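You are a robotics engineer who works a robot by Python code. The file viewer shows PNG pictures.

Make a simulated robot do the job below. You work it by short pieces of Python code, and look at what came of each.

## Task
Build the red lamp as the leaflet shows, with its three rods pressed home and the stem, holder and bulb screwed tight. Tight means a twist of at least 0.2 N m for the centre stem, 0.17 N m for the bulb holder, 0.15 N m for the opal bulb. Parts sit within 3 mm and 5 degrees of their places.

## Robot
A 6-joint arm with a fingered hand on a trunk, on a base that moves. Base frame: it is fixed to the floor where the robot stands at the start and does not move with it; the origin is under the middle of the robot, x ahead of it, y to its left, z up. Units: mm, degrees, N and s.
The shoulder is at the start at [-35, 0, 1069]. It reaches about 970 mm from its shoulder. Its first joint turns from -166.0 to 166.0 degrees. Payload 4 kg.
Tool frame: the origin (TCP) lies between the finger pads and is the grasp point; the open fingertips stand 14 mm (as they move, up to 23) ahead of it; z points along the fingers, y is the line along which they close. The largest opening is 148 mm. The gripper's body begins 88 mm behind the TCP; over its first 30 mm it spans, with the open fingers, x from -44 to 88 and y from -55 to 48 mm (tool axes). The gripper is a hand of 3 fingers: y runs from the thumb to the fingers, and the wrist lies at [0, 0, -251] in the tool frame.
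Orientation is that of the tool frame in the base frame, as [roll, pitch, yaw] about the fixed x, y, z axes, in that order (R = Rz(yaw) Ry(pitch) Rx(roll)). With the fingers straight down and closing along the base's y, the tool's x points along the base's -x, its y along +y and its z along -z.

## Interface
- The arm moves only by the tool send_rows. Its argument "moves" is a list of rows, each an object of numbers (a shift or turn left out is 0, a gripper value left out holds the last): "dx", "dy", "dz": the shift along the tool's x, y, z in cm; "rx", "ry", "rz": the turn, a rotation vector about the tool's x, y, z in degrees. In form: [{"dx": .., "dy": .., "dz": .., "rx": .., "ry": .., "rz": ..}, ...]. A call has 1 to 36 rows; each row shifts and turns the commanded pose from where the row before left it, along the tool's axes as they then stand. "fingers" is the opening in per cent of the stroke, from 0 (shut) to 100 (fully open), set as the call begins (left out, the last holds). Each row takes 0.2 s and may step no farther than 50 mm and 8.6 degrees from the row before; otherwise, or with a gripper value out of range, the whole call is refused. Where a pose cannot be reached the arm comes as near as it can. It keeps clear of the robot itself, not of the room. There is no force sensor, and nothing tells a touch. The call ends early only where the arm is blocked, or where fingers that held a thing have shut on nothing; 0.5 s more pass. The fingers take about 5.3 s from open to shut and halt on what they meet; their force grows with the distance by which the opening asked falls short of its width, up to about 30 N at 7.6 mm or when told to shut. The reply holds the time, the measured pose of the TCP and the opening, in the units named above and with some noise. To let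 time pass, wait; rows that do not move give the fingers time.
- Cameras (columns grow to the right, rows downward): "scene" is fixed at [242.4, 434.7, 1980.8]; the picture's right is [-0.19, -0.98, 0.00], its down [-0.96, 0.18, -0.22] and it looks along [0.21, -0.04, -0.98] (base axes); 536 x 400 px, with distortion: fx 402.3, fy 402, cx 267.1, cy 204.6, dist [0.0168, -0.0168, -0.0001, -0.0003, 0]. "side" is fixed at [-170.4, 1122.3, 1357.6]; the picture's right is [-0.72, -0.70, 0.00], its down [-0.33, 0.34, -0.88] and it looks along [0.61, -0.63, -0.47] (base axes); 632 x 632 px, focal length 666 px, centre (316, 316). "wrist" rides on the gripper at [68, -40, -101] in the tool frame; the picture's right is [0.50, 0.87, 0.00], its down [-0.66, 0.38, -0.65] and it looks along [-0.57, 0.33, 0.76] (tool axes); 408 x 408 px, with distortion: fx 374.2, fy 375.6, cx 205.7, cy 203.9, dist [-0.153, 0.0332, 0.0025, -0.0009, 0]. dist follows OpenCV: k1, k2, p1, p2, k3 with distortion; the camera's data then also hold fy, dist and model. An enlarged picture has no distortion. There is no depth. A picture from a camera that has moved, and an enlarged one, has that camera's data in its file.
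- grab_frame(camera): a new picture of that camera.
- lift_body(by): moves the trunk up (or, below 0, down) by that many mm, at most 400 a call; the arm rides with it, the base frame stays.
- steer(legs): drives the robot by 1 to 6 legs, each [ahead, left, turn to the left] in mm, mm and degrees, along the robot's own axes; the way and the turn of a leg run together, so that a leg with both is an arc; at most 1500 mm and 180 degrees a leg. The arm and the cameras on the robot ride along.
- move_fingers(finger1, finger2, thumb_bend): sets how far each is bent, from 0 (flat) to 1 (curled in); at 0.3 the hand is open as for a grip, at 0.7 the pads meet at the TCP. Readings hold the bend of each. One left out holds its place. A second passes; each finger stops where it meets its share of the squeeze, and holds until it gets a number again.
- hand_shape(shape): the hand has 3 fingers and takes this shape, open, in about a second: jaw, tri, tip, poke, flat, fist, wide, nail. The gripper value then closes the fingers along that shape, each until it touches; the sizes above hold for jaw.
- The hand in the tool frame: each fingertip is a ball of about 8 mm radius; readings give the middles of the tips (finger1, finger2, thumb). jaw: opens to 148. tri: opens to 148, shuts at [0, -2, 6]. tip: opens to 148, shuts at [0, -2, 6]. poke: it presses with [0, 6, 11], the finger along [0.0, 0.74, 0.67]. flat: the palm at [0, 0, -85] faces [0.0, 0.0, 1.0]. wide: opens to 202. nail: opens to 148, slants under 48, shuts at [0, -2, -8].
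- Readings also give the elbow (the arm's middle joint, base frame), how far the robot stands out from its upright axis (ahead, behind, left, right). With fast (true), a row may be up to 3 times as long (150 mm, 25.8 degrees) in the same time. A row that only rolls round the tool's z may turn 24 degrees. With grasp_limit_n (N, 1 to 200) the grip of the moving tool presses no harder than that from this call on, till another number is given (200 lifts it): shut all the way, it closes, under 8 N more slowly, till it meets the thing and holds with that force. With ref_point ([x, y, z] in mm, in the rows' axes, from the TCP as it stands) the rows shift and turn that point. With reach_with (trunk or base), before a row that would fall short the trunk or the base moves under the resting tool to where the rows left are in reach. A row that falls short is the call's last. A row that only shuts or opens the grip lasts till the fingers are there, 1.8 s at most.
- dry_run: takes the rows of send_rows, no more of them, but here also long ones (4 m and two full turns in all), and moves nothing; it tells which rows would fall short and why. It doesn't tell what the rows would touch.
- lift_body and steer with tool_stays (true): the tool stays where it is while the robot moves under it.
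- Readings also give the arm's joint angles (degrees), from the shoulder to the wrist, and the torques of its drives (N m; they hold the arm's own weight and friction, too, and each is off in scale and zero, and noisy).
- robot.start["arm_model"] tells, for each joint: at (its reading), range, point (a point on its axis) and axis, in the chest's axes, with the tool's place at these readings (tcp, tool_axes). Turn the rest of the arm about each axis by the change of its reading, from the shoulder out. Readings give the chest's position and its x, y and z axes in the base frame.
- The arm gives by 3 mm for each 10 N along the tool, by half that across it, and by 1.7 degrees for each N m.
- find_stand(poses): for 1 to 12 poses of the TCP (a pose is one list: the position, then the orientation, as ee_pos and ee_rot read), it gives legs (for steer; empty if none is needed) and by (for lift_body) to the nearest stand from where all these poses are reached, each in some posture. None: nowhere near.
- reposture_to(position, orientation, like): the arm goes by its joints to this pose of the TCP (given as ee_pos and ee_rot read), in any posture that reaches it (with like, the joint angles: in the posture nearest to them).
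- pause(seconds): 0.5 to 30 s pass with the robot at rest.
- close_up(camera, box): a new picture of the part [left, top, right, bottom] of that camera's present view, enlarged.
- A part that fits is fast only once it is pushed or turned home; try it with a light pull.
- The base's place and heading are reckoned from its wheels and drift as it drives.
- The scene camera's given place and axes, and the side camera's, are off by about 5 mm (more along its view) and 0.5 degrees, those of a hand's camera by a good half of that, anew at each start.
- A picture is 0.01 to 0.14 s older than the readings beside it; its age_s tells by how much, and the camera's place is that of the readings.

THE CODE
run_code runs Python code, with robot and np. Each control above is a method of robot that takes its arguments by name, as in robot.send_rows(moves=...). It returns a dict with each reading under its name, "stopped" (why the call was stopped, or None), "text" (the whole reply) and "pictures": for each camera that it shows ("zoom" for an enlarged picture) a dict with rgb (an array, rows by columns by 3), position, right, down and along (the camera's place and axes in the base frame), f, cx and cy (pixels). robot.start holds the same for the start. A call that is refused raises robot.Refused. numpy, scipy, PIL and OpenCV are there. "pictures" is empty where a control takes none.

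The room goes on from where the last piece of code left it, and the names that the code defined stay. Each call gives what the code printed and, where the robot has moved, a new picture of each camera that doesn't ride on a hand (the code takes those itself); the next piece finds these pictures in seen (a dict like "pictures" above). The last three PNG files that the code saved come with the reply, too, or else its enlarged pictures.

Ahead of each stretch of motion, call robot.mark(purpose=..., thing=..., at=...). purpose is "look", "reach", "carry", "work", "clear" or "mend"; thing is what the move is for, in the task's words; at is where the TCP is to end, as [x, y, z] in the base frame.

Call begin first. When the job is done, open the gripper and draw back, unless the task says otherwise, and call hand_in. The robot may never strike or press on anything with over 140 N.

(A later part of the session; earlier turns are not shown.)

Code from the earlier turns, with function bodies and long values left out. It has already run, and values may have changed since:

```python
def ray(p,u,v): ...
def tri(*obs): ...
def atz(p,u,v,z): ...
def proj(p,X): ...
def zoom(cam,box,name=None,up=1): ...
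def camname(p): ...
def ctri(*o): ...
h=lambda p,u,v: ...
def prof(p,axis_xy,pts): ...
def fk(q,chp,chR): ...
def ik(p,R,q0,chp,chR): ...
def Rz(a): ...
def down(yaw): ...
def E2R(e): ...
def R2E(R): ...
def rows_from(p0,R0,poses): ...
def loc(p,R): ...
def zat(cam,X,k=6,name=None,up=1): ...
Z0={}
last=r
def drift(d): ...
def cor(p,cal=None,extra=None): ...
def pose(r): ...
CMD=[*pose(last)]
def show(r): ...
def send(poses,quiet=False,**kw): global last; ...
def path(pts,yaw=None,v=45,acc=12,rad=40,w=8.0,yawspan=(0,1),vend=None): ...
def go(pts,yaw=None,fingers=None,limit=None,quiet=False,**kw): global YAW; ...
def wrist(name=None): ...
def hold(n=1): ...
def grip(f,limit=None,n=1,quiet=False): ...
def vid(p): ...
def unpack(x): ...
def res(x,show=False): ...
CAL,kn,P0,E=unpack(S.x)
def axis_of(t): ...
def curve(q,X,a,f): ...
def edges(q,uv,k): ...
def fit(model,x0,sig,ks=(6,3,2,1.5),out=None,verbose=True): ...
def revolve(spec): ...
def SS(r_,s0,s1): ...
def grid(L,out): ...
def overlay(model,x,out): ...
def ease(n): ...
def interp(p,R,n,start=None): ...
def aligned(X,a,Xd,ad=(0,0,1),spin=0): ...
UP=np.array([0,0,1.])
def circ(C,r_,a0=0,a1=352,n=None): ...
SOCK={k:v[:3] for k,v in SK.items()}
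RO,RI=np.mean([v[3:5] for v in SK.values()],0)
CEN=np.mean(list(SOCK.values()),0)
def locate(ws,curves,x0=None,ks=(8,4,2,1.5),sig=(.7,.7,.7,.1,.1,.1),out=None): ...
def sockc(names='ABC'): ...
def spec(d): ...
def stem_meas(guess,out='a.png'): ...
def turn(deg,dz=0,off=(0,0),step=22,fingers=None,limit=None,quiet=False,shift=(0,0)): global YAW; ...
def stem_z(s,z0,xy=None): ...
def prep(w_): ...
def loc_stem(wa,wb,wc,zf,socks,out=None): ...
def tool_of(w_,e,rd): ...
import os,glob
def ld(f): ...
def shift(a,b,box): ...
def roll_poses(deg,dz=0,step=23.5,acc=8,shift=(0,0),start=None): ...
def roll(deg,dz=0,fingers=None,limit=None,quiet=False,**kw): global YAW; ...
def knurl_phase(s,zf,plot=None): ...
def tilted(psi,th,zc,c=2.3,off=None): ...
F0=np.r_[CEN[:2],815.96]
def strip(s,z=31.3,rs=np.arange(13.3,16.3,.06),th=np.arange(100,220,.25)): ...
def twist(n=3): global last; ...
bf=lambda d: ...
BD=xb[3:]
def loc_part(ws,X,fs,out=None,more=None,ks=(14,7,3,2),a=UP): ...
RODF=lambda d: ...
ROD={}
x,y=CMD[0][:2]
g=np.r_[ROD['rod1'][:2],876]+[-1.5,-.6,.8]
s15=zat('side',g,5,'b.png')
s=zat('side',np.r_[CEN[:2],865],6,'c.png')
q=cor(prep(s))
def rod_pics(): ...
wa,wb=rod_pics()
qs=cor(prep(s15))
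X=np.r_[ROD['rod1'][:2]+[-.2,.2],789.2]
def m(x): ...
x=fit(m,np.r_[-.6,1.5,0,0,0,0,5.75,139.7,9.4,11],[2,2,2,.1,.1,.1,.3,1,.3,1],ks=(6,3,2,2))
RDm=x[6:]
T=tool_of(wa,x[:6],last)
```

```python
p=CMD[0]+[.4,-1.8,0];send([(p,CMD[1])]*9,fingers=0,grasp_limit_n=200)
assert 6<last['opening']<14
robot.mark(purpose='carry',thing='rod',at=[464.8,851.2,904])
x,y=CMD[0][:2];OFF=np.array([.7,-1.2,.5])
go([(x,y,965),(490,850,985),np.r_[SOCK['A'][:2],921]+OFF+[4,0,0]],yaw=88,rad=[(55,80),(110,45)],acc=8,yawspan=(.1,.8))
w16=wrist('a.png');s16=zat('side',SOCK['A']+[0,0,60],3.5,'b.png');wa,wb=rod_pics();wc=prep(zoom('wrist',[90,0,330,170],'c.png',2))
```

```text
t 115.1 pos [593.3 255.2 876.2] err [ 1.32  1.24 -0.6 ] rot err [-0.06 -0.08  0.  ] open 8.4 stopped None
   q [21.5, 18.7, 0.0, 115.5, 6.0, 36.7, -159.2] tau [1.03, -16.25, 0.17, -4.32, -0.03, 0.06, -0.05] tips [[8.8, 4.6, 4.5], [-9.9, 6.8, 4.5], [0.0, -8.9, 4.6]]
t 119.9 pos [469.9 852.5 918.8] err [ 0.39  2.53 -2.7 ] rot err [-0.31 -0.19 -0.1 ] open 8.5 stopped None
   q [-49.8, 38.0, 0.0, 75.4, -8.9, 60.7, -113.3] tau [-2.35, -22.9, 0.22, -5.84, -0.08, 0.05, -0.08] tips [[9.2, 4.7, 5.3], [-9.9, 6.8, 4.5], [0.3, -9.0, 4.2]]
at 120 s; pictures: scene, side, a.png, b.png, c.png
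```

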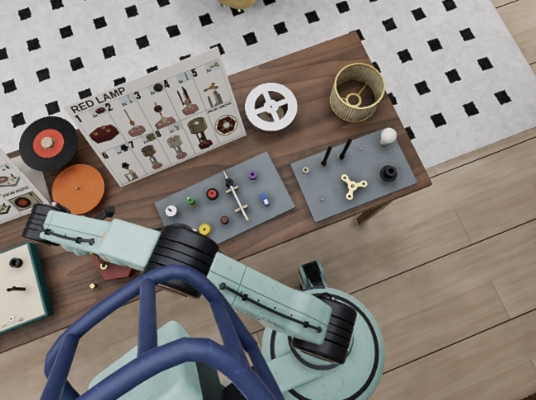

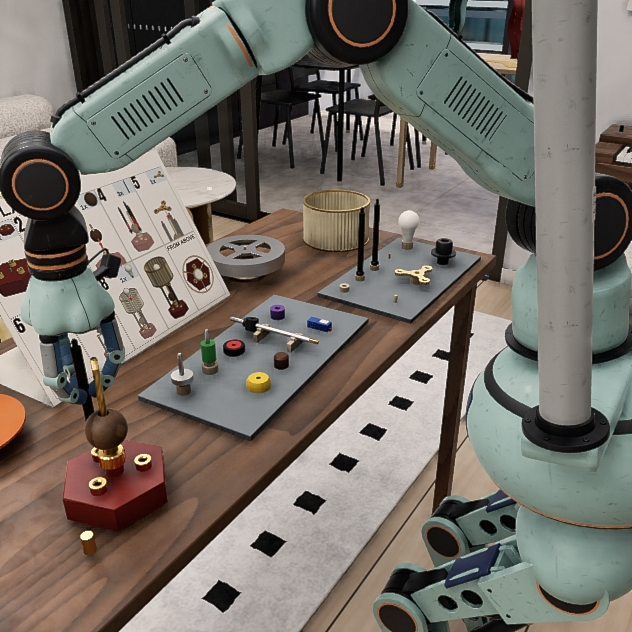

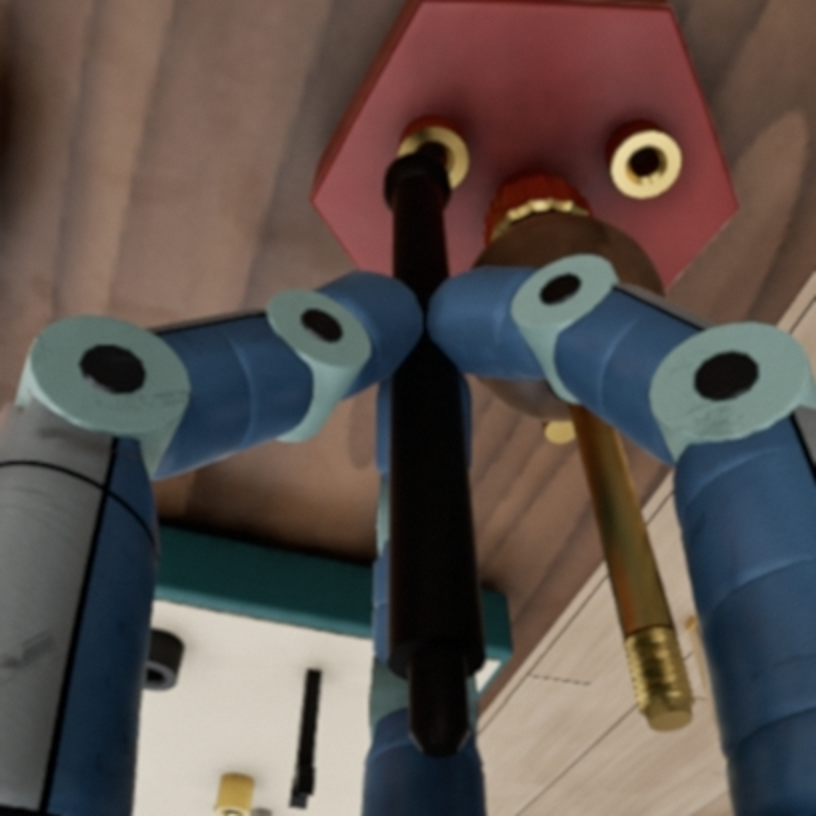

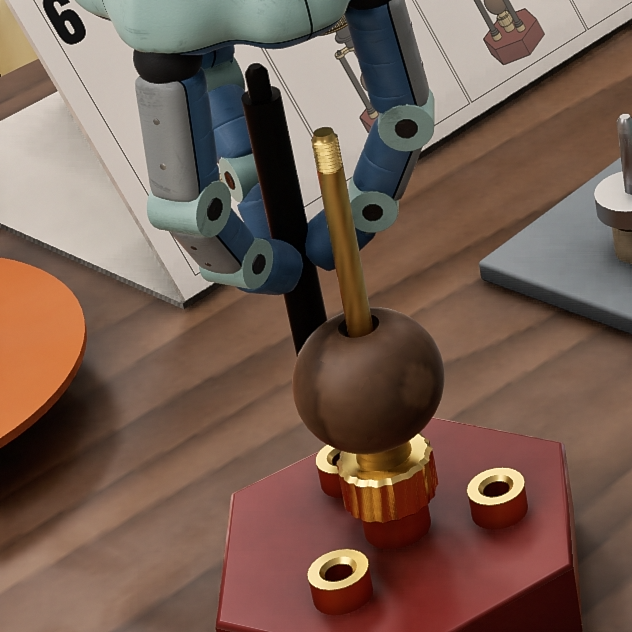

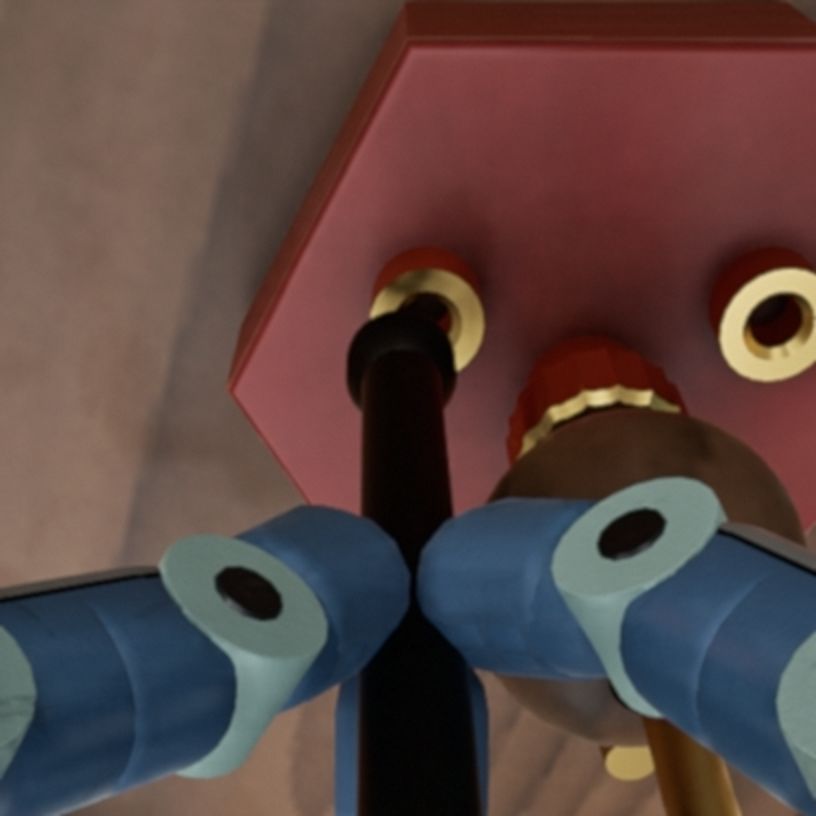

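```python
def rod_meas(k,guess,others,out='a.png',low=False,stem=True,ks=(10,6,3,2),side_rng=((50,62),(100,135))):
    wa,wb=prep(zoom('wrist',[130,30,290,190])),prep(zoom('wrist',[120,200,300,380]));s_=prep(zat('side',SOCK[k]+[0,0,105],6));s2_=prep(zat('side',SOCK[k]+[0,0,20],6));qs,qs2=cor(s_),cor(s2_)
    wo=[(prep(zat('wrist',SOCK[o],4)),o) for o in others];wst=prep(zat('wrist',F0+[0,0,130],2.5)) if stem else None
    def m(x):
        qa,qb=cor(wa,extra=x[:6]),cor(wb,extra=x[:6]);X=x[6:9];a=axis_of(x[9:11])
        L=[(qa,curve(qa,SOCK[k],UP,('c',RO,0,-80,80)))]
        L+=[(qa,curve(qa,X,a,f)) for f in SS(5.84,35,62)+[('c',8.45,12.2,-90,90)]]+[(qb,curve(qb,X,a,f)) for f in SS(5.84,108,135)+[('c',5.84,140.2,-120,120)]]
        L+=[(qs,curve(qs,X,a,f)) for f in sum([SS(5.84,*g) for g in side_rng],[])+[('c',5.84,140.2,100,135),('c',5.84,140.2,-135,-100)]]
        if low: L+=[(qs2,curve(qs2,X,a,f)) for f in SS(5.84,24,50)+[('c',8.45,12.2,-90,90)]]
        if stem: q=cor(wst,extra=x[:6]);L+=[(q,curve(q,F0,UP,f)) for f in SS(4,112,143)+[('c',4,146.5,-60,60)]]
        for w_,o in wo: q=cor(w_,extra=x[:6]);L+=[(q,C) for C in sockc(o)]
        return L
    x=fit(m,np.r_[-.8,-.3,.3,0,0,0,guess],[1.5,1.5,1.5,.12,.12,.12,3,3,3,3,3],ks=ks);overlay(m,x,out)
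    T=tool_of(wa,x[:6],last);print('tcp',T[0],'cmd-true',CMD[0]-T[0],'foot-socket',x[6:9]-SOCK[k],'tilt',x[9:11],'tcp over foot',T[0][2]-x[8]);return x[6:]
xr=rod_meas('A',np.r_[SOCK['A']+[4.5,0,6],-1,0],'B')
```

```text
fit [  0.64  -0.36   0.19   0.26   0.3    0.24 469.82 851.6  833.77  -1.13   0.82] sd [0.12 0.12 0.03 0.03 0.03 0.03 0.04 0.04 0.06 0.03 0.03] n 277 med 0.19
tcp [469.27 851.65 919.67] cmd-true [ 0.24 -1.68  1.83] foot-socket [5.   0.44 6.71] tilt [-1.13  0.82] tcp over foot 85.89780856895095
at 120 s; pictures: a.png
```

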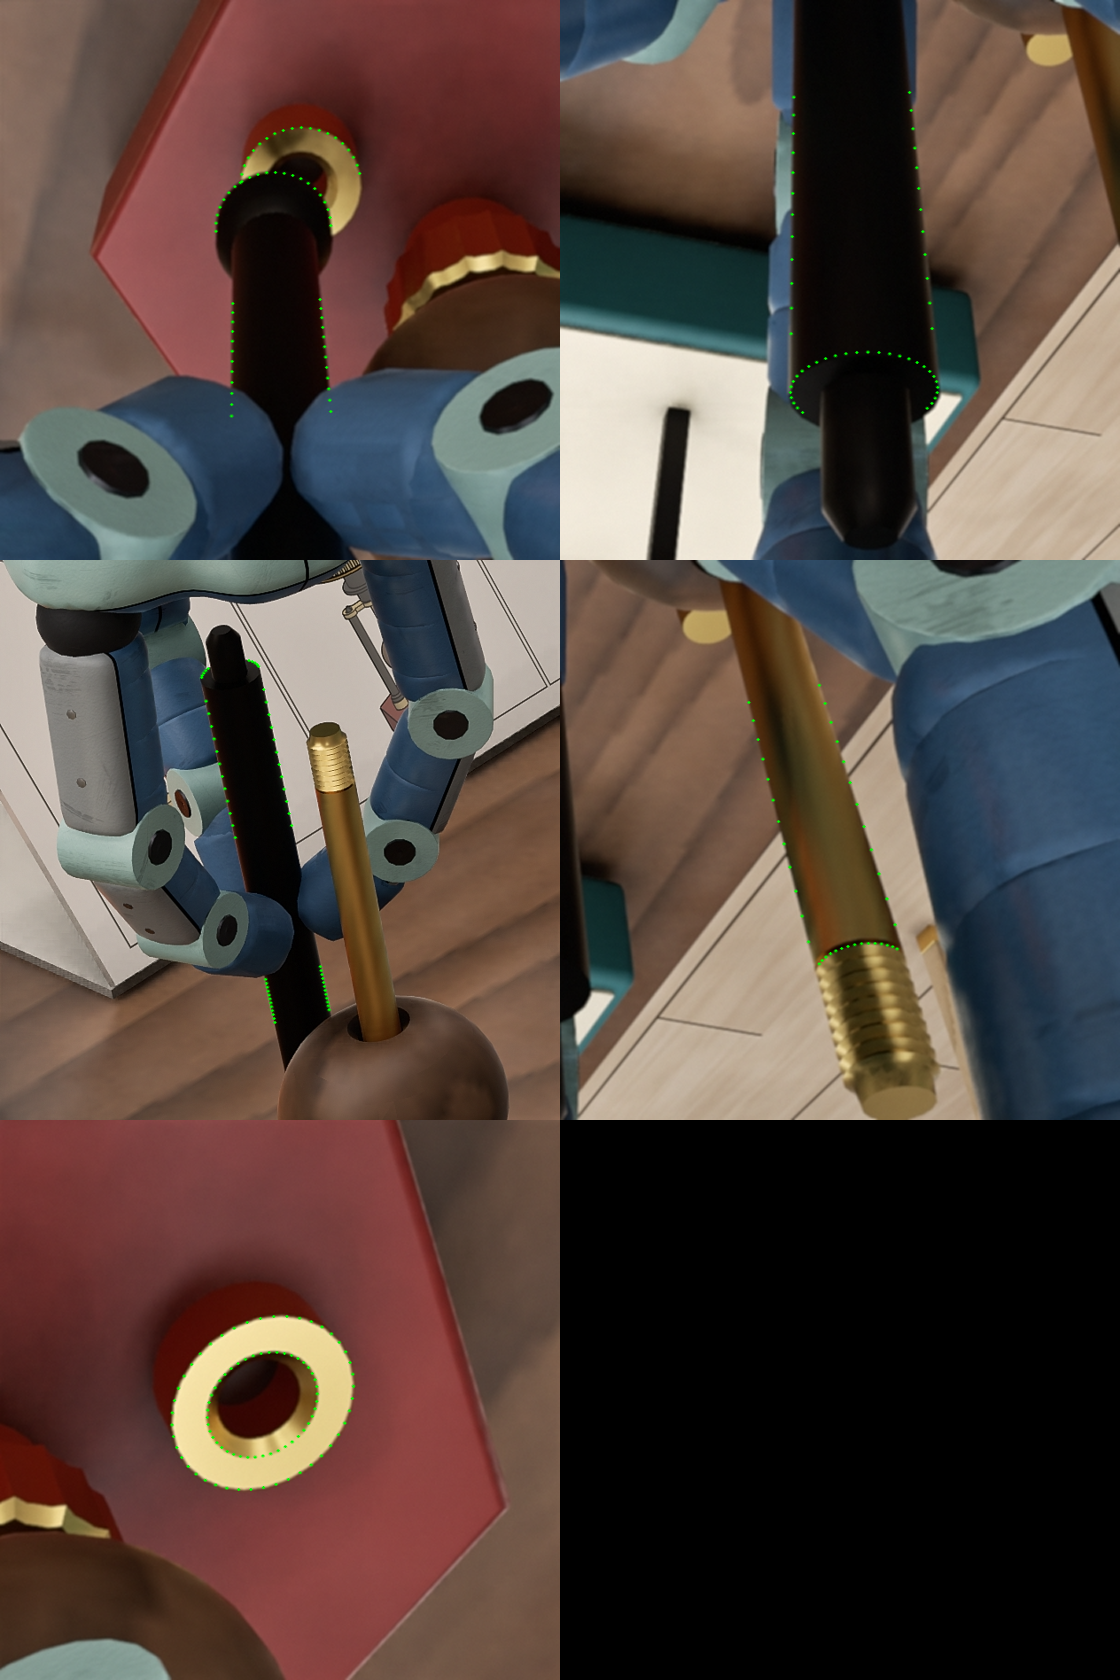

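```python
def rod_enter(k,xr,depth=6):
    p,R=aligned(xr[:3],axis_of(xr[3:5]),SOCK[k]+[0,0,1.5])
    p0=CMD[0].copy();ps=interp(p,R,3)
    ps+=[(p+[0,0,-d],R) for d in np.linspace(0,depth+1.5,5)[1:]]
    send(ps)
rod_enter('A',xr)
xr=rod_meas('A',np.r_[SOCK['A']+[0,0,-6],0,0],'B')
```

```text
t 121.5 pos [465.9 849.9 906.2] err [-0.29  1.59 -2.58] rot err [ 0.01 -0.06  0.01] open 8.7 stopped None
   q [-49.1, 38.1, 0.0, 77.3, -7.2, 58.1, -114.7] tau [-2.61, -21.36, -0.11, -5.82, -0.09, 0.08, -0.02] tips [[9.2, 4.7, 5.3], [-9.9, 6.8, 4.5], [0.3, -9.0, 4.2]]
fit [ -0.76  -0.8   -0.7    0.19   0.23  -0.05 465.25 851.35 821.8    0.04  -0.44] sd [0.13 0.13 0.04 0.04 0.03 0.03 0.05 0.05 0.03 0.03 0.03] n 279 med 0.24
tcp [466.47 849.55 907.33] cmd-true [-0.28 -1.25  1.45] foot-socket [ 0.44  0.18 -5.27] tilt [ 0.04 -0.44] tcp over foot 85.52967327508588
at 122 s; pictures: scene, side, a.png
```

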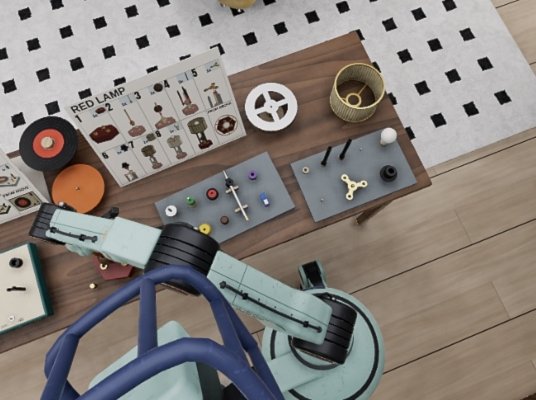

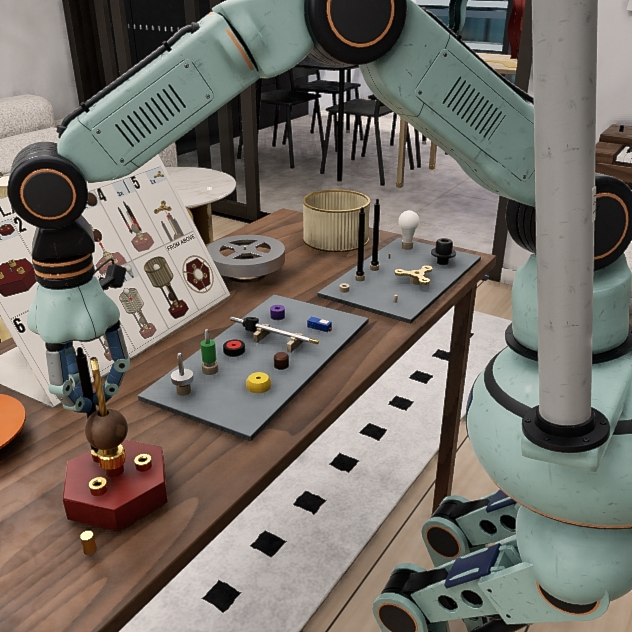

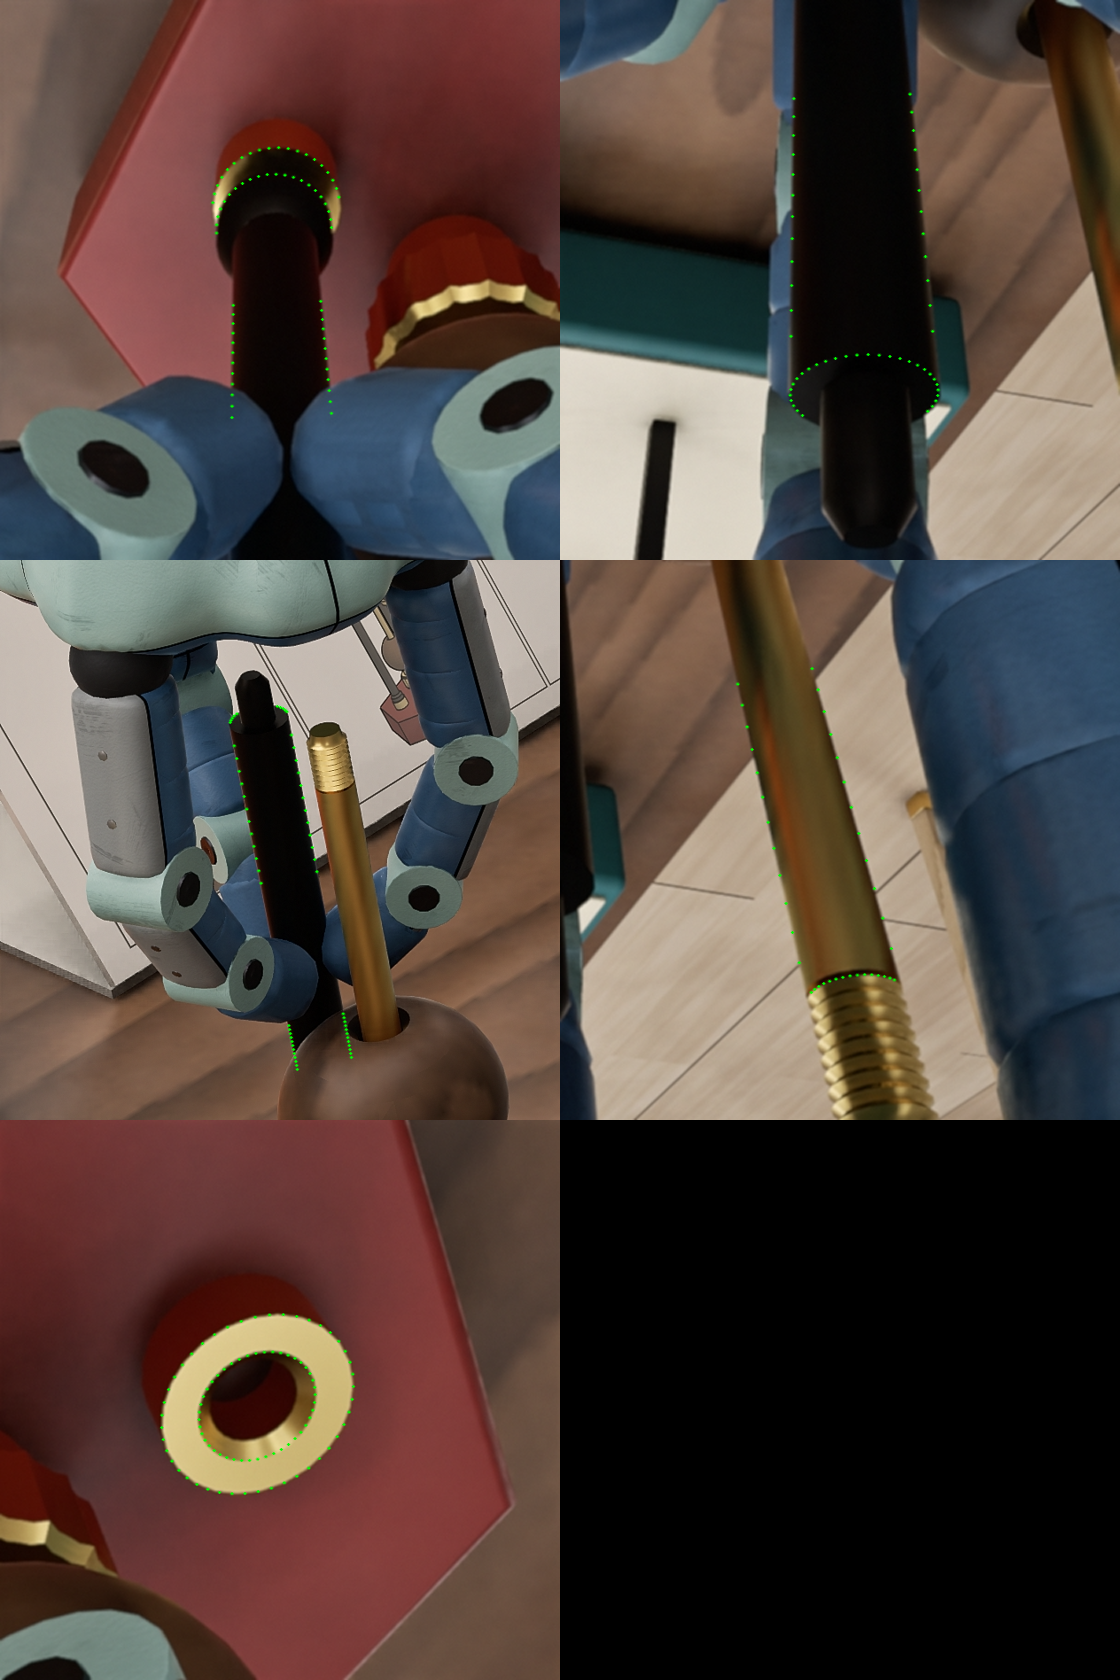

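```python
robot.mark(purpose='work',thing='rod',at=[466,850,900])
def push(d,n=4,xy=(0,0),quiet=False):
    p0=CMD[0].copy();return send([(p0+np.r_[xy,-d]*t,CMD[1]) for t in np.arange(1,n+1)/n],quiet)
push(11,5,xy=(-.3,.4))
xr=rod_meas('A',np.r_[SOCK['A']+[0,0,-11],0,0],'B',side_rng=((105,135),))
```

```text
t 122.6 pos [467.1 850.1 900.2] err [1.21 1.39 2.42] rot err [ 0.11 -0.16  0.01] open 9.0 stopped None
   q [-49.1, 38.5, 0.0, 77.7, -7.2, 57.1, -114.6] tau [-1.62, -15.79, 0.14, -3.49, -0.04, 0.18, -0.14] tips [[9.2, 4.7, 5.3], [-9.9, 6.8, 4.5], [0.3, -9.0, 4.2]]
fit [ -0.18  -1.07  -0.29   0.13   0.24   0.06 464.83 850.87 815.73   0.1   -0.07] sd [0.14 0.13 0.05 0.04 0.04 0.03 0.04 0.05 0.03 0.03 0.03] n 268 med 0.25
tcp [466.02 849.77 900.75] cmd-true [-0.13 -1.06 -2.97] foot-socket [  0.01  -0.29 -11.33] tilt [ 0.1  -0.07] tcp over foot 85.01670030261005
at 123 s; pictures: scene, side, a.png
```

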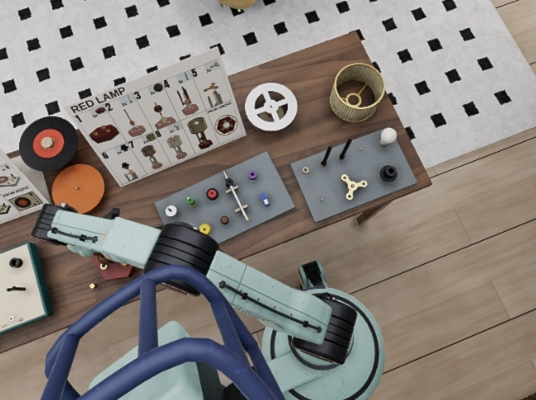

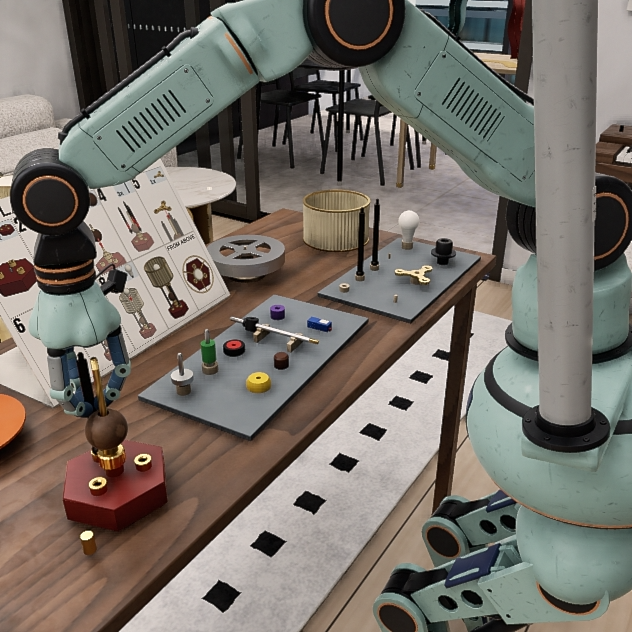

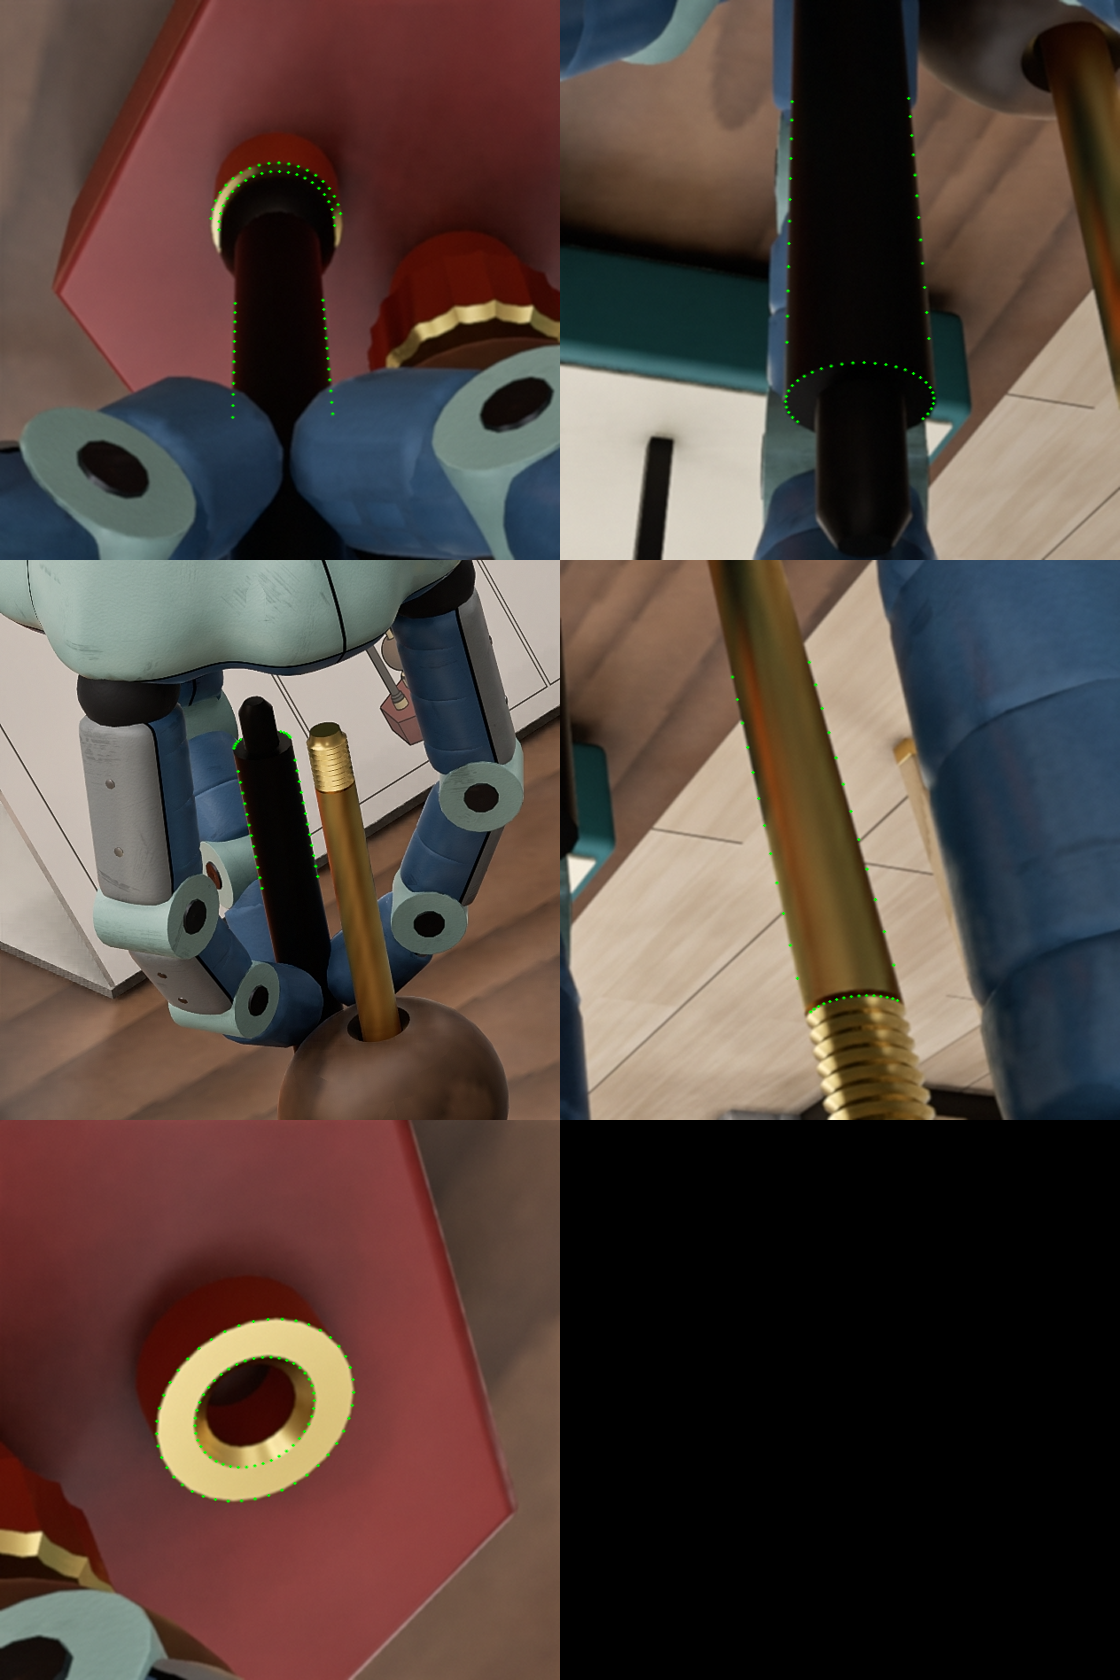

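```python
push(4,3)
xr=rod_meas('A',np.r_[SOCK['A']+[0,0,-11.7],0,0],'B',side_rng=((105,135),),ks=(6,3,2),out='x.png');os.remove('x.png')
zat('wrist',SOCK['A'],6,'a.png',2);
```

```text
t 123.4 pos [467.1 850.2 899.7] err [1.21 1.49 5.92] rot err [ 0.21 -0.17  0.01] open 9.4 stopped None
   q [-49.1, 38.6, 0.0, 77.7, -7.2, 57.0, -114.6] tau [-1.27, -11.67, 0.03, -0.9, -0.08, -0.1, -0.14] tips [[9.2, 4.7, 5.3], [-9.0, 6.4, 5.6], [0.3, -9.0, 4.2]]
fit [ -0.52  -1.3    0.72   0.12   0.14  -0.03 464.8  850.91 815.75   0.11  -0.1 ] sd [0.14 0.13 0.05 0.04 0.04 0.03 0.04 0.06 0.03 0.03 0.03] n 265 med 0.24
tcp [465.92 849.83 900.25] cmd-true [-0.03 -1.12 -6.47] foot-socket [ -0.01  -0.25 -11.32] tilt [ 0.11 -0.1 ] tcp over foot 84.50043058961649
at 123 s; pictures: scene, side, a.png
```

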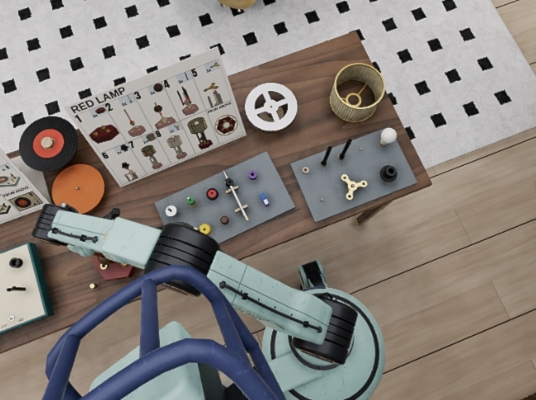

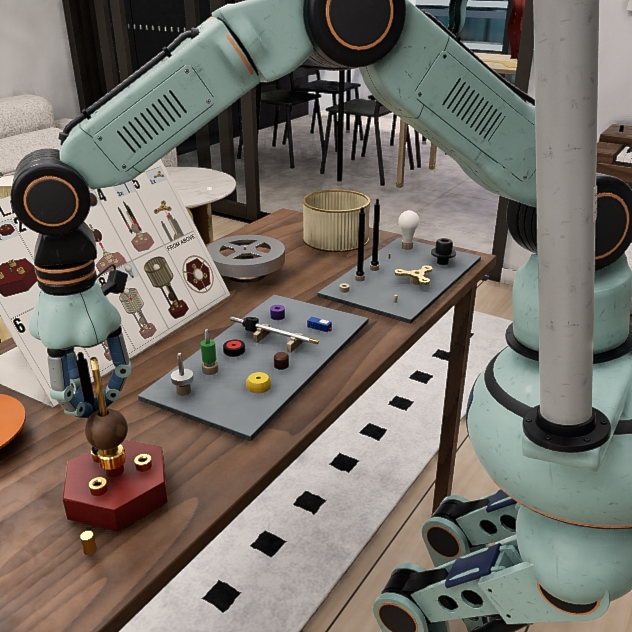

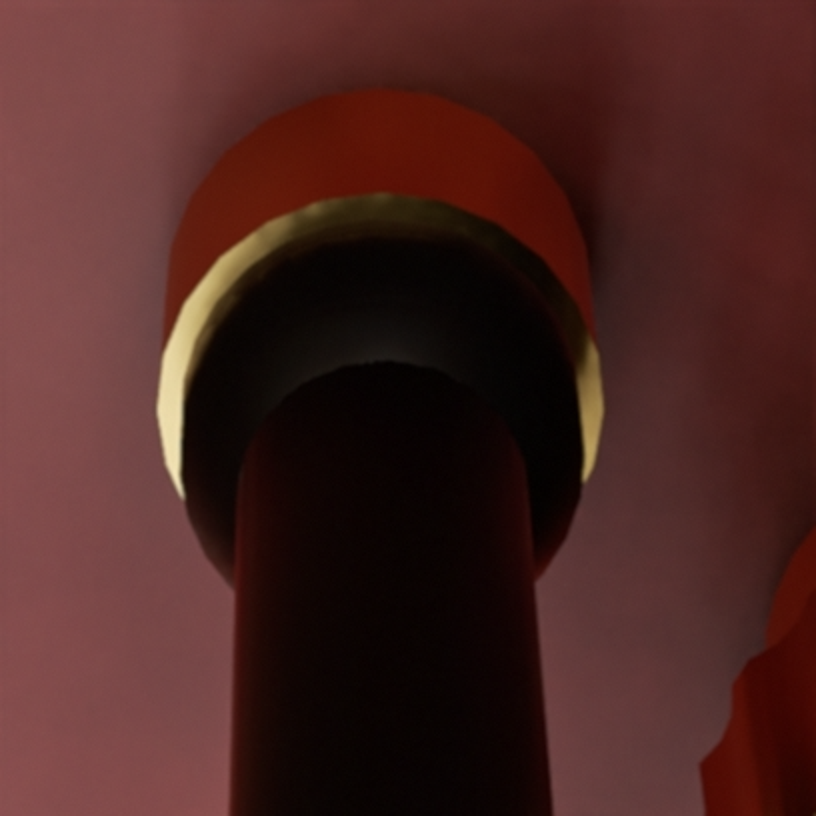

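```python
push(-11,3)
xr=rod_meas('A',np.r_[SOCK['A']+[0,0,-11.3],0,0],'B',side_rng=((105,135),),ks=(10,6,3,2),out='x.png');os.remove('x.png')
```

```text
t 124.2 pos [466.3 849.9 900.9] err [ 0.41  1.19 -3.88] rot err [-0.19 -0.05  0.01] open 9.3 stopped None
   q [-49.1, 38.5, 0.0, 77.5, -7.2, 57.6, -114.6] tau [-3.1, -26.24, 0.07, -7.98, -0.18, 0.24, -0.08] tips [[9.2, 4.7, 5.3], [-10.0, 6.4, 3.9], [0.3, -9.0, 4.2]]
fit [ -0.35  -0.7   -1.42   0.21   0.15  -0.02 464.79 850.93 815.77   0.14  -0.1 ] sd [0.14 0.13 0.05 0.04 0.04 0.03 0.04 0.05 0.03 0.03 0.03] n 268 med 0.23
tcp [465.95 849.89 901.01] cmd-true [-0.05 -1.19  3.77] foot-socket [ -0.03  -0.23 -11.3 ] tilt [ 0.14 -0.1 ] tcp over foot 85.24190854140227
at 124 s; pictures: scene, side, 285_zoom.png, 287_zoom.png, 289_zoom.png
```

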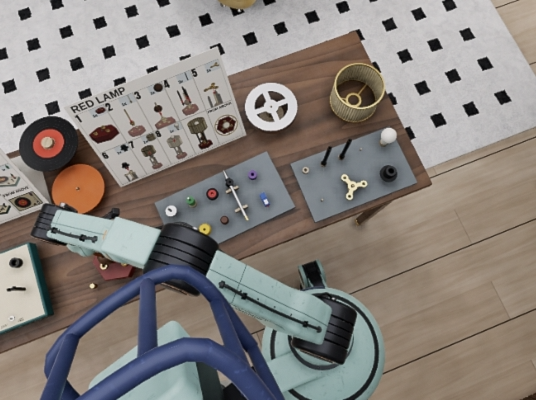

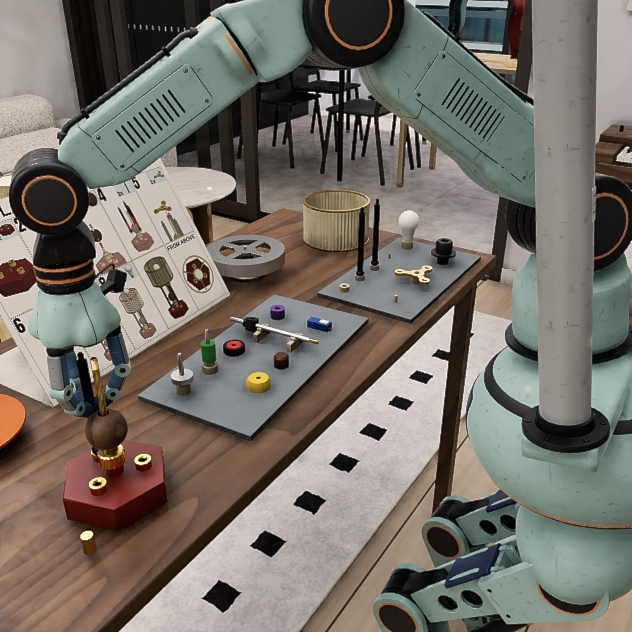

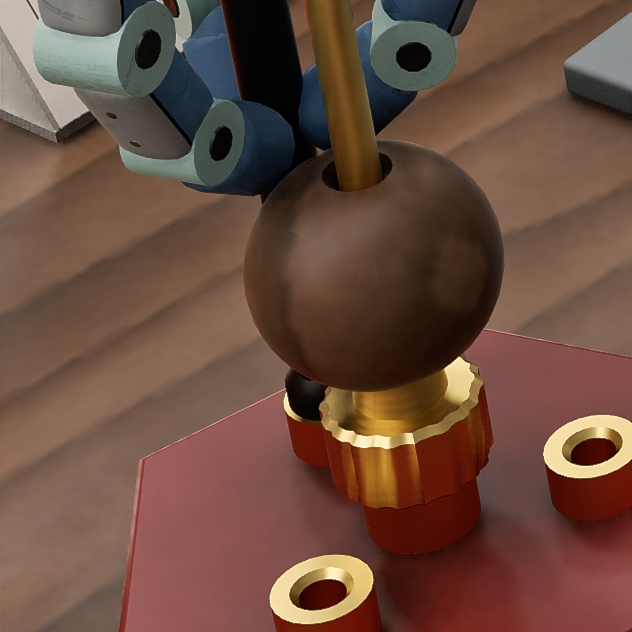

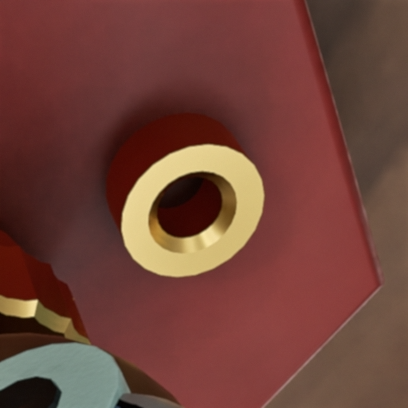

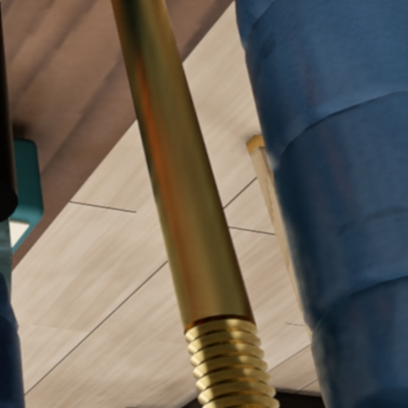

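```python
def fetch_rod(k,yaw):
    X=np.r_[P0[k][:2]*.3+ROD[k][:2]*.7+[-.2,.15],789.2]
    robot.mark(purpose='clear',thing='rod',at=[float(CMD[0][0]),float(CMD[0][1]),1010])
    grip(20,quiet=True)
    robot.mark(purpose='reach',thing='rod',at=[float(X[0]),float(X[1]),877])
    x,y=CMD[0][:2];g=np.r_[X[:2],877]+[-.9,-1.9,.5]
    go([(x,y,1035),(g[0],g[1],1010),g],yaw=yaw,rad=[(38,70),(110,45)],acc=10,yawspan=(.15,.85))
    wa,wb=rod_pics()
    def m(x):
        qa,qb=cor(wa,extra=x[:6]),cor(wb,extra=x[:6]);r_,sh,rc,zc_=RDm
        return [(qa,curve(qa,X,UP,f)) for f in SS(r_,35,100)+[('c',rc,zc_,-130,130),('c',rc,0,-60,60)]]+[(qb,curve(qb,X,UP,f)) for f in SS(r_,105,135)+[('c',r_,sh,-120,120)]]
    x=fit(m,np.r_[-.6,0,0,0,0,0],[2,2,2,.1,.1,.1],ks=(12,6,3,2));overlay(m,x,'a.png')
    T=tool_of(wa,x[:6],last);print(T[0],CMD[0]-T[0],X-T[0]);return X-T[0]
d=fetch_rod('rod2',50)
```

```text
t 130.6 pos [606.1 196.9 877. ] err [ 2.92  1.48 -0.5 ] rot err [-0.13 -0.15  0.3 ] open 29.7 stopped None
   q [28.4, 21.7, 0.0, 110.6, 7.3, 39.2, -163.1] tau [1.02, -17.08, 0.06, -4.47, 0.0, 0.1, -0.08] tips [[19.6, 12.3, 6.3], [-20.1, 10.4, 6.2], [0.0, -23.4, 6.4]]
fit [-1.71  0.29  1.2  -0.31  0.01  0.  ] sd [0.14 0.18 0.06 0.05 0.02 0.1 ] n 116 med 0.25
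[604.47 197.14 877.47] [-1.29 -1.72  0.03] [ -0.39   0.18 -88.27]
at 131 s; pictures: scene, side, a.png
```

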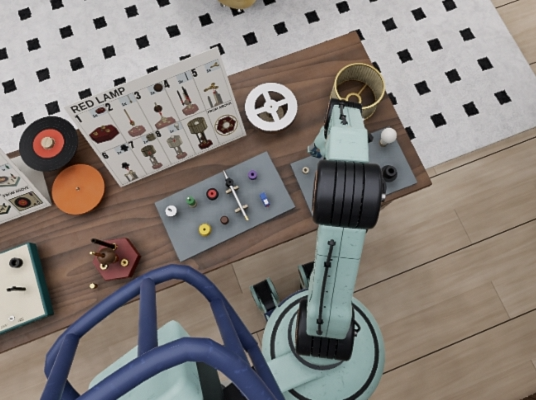

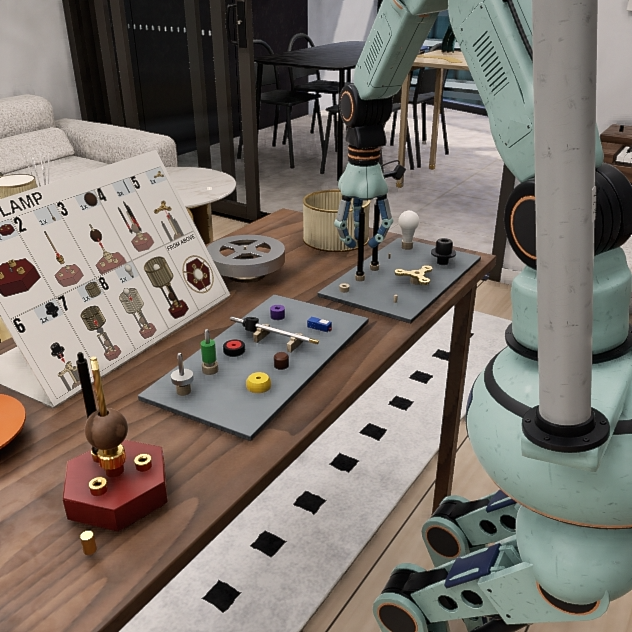

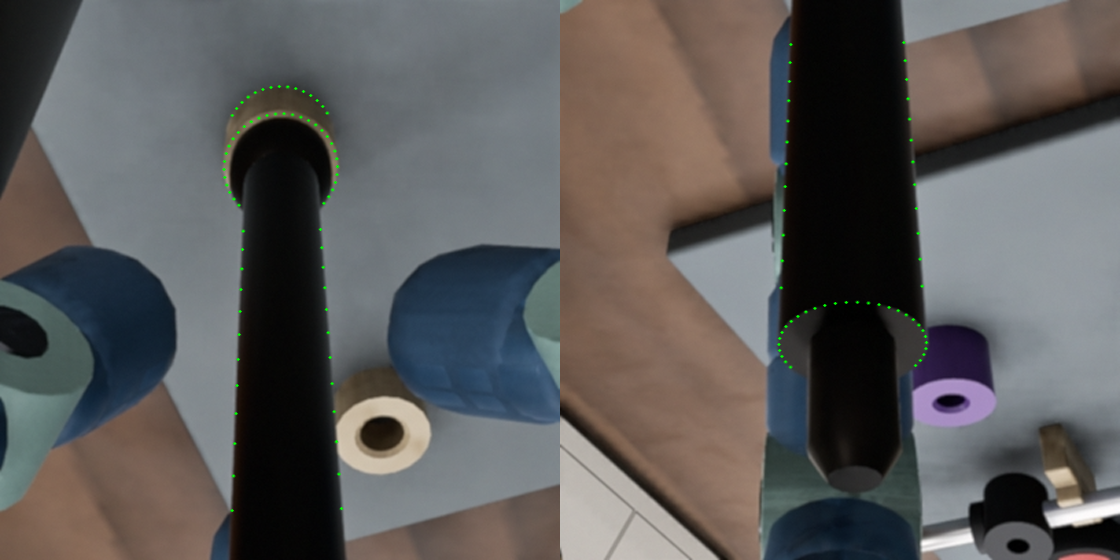

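```python
def carry_rod(k,yaw,zhi=985):
    grip(0,limit=200,n=2)
    assert 6<last['opening']<14
    robot.mark(purpose='carry',thing='rod',at=[float(SOCK[k][0]),float(SOCK[k][1]),903])
    x,y=CMD[0][:2];u=(SOCK[k]-CEN)*[1,1,0]/34;g=np.r_[SOCK[k][:2],0]+[0,-1.3,0]
    go([(x,y,965),g+22*u+[0,0,zhi],g+3.5*u+[0,0,921]],yaw=yaw,rad=[(55,80),(110,45)],acc=8,yawspan=(.1,.8))
carry_rod('B',88)
wrist('b.png')
xr=rod_meas('B',np.r_[SOCK['B']+[-1.8,-3,6],0,0],'A'[:0],low=True,ks=(14,8,4,2))
```

```text
t 132.2 pos [606.  197.  876.8] err [ 2.82  1.58 -0.7 ] rot err [-0.13 -0.15  0.3 ] open 8.8 stopped None
   q [28.4, 21.7, 0.0, 110.6, 7.3, 39.1, -163.1] tau [1.64, -17.54, -0.16, -4.92, -0.08, 0.11, -0.08] tips [[8.8, 4.6, 5.4], [-9.6, 4.5, 5.6], [0.1, -10.9, 4.8]]
t 137.3 pos [410.2 819.7 920.2] err [-0.66  0.51 -0.8 ] rot err [-0.1  0.   0.1] open 9.4 stopped None
   q [-53.5, 30.4, 0.0, 90.7, -9.8, 53.6, -108.4] tau [-2.45, -20.46, -0.04, -5.4, -0.13, 0.07, -0.03] tips [[8.8, 4.6, 5.4], [-9.6, 4.5, 5.6], [0.2, -10.4, 4.0]]
fit [  0.04   0.41  -0.03  -0.01   0.08  -0.03 411.02 820.55 832.67  -0.75  -0.06] sd [0.21 0.09 0.05 0.03 0.03 0.1  0.05 0.04 0.04 0.03 0.02] n 250 med 0.23
tcp [409.41 820.65 918.75] cmd-true [ 1.45 -1.47  2.25] foot-socket [-1.69 -2.91  5.5 ] tilt [-0.75 -0.06] tcp over foot 86.08107876063286
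at 137 s; pictures: scene, side, b.png, a.png
```

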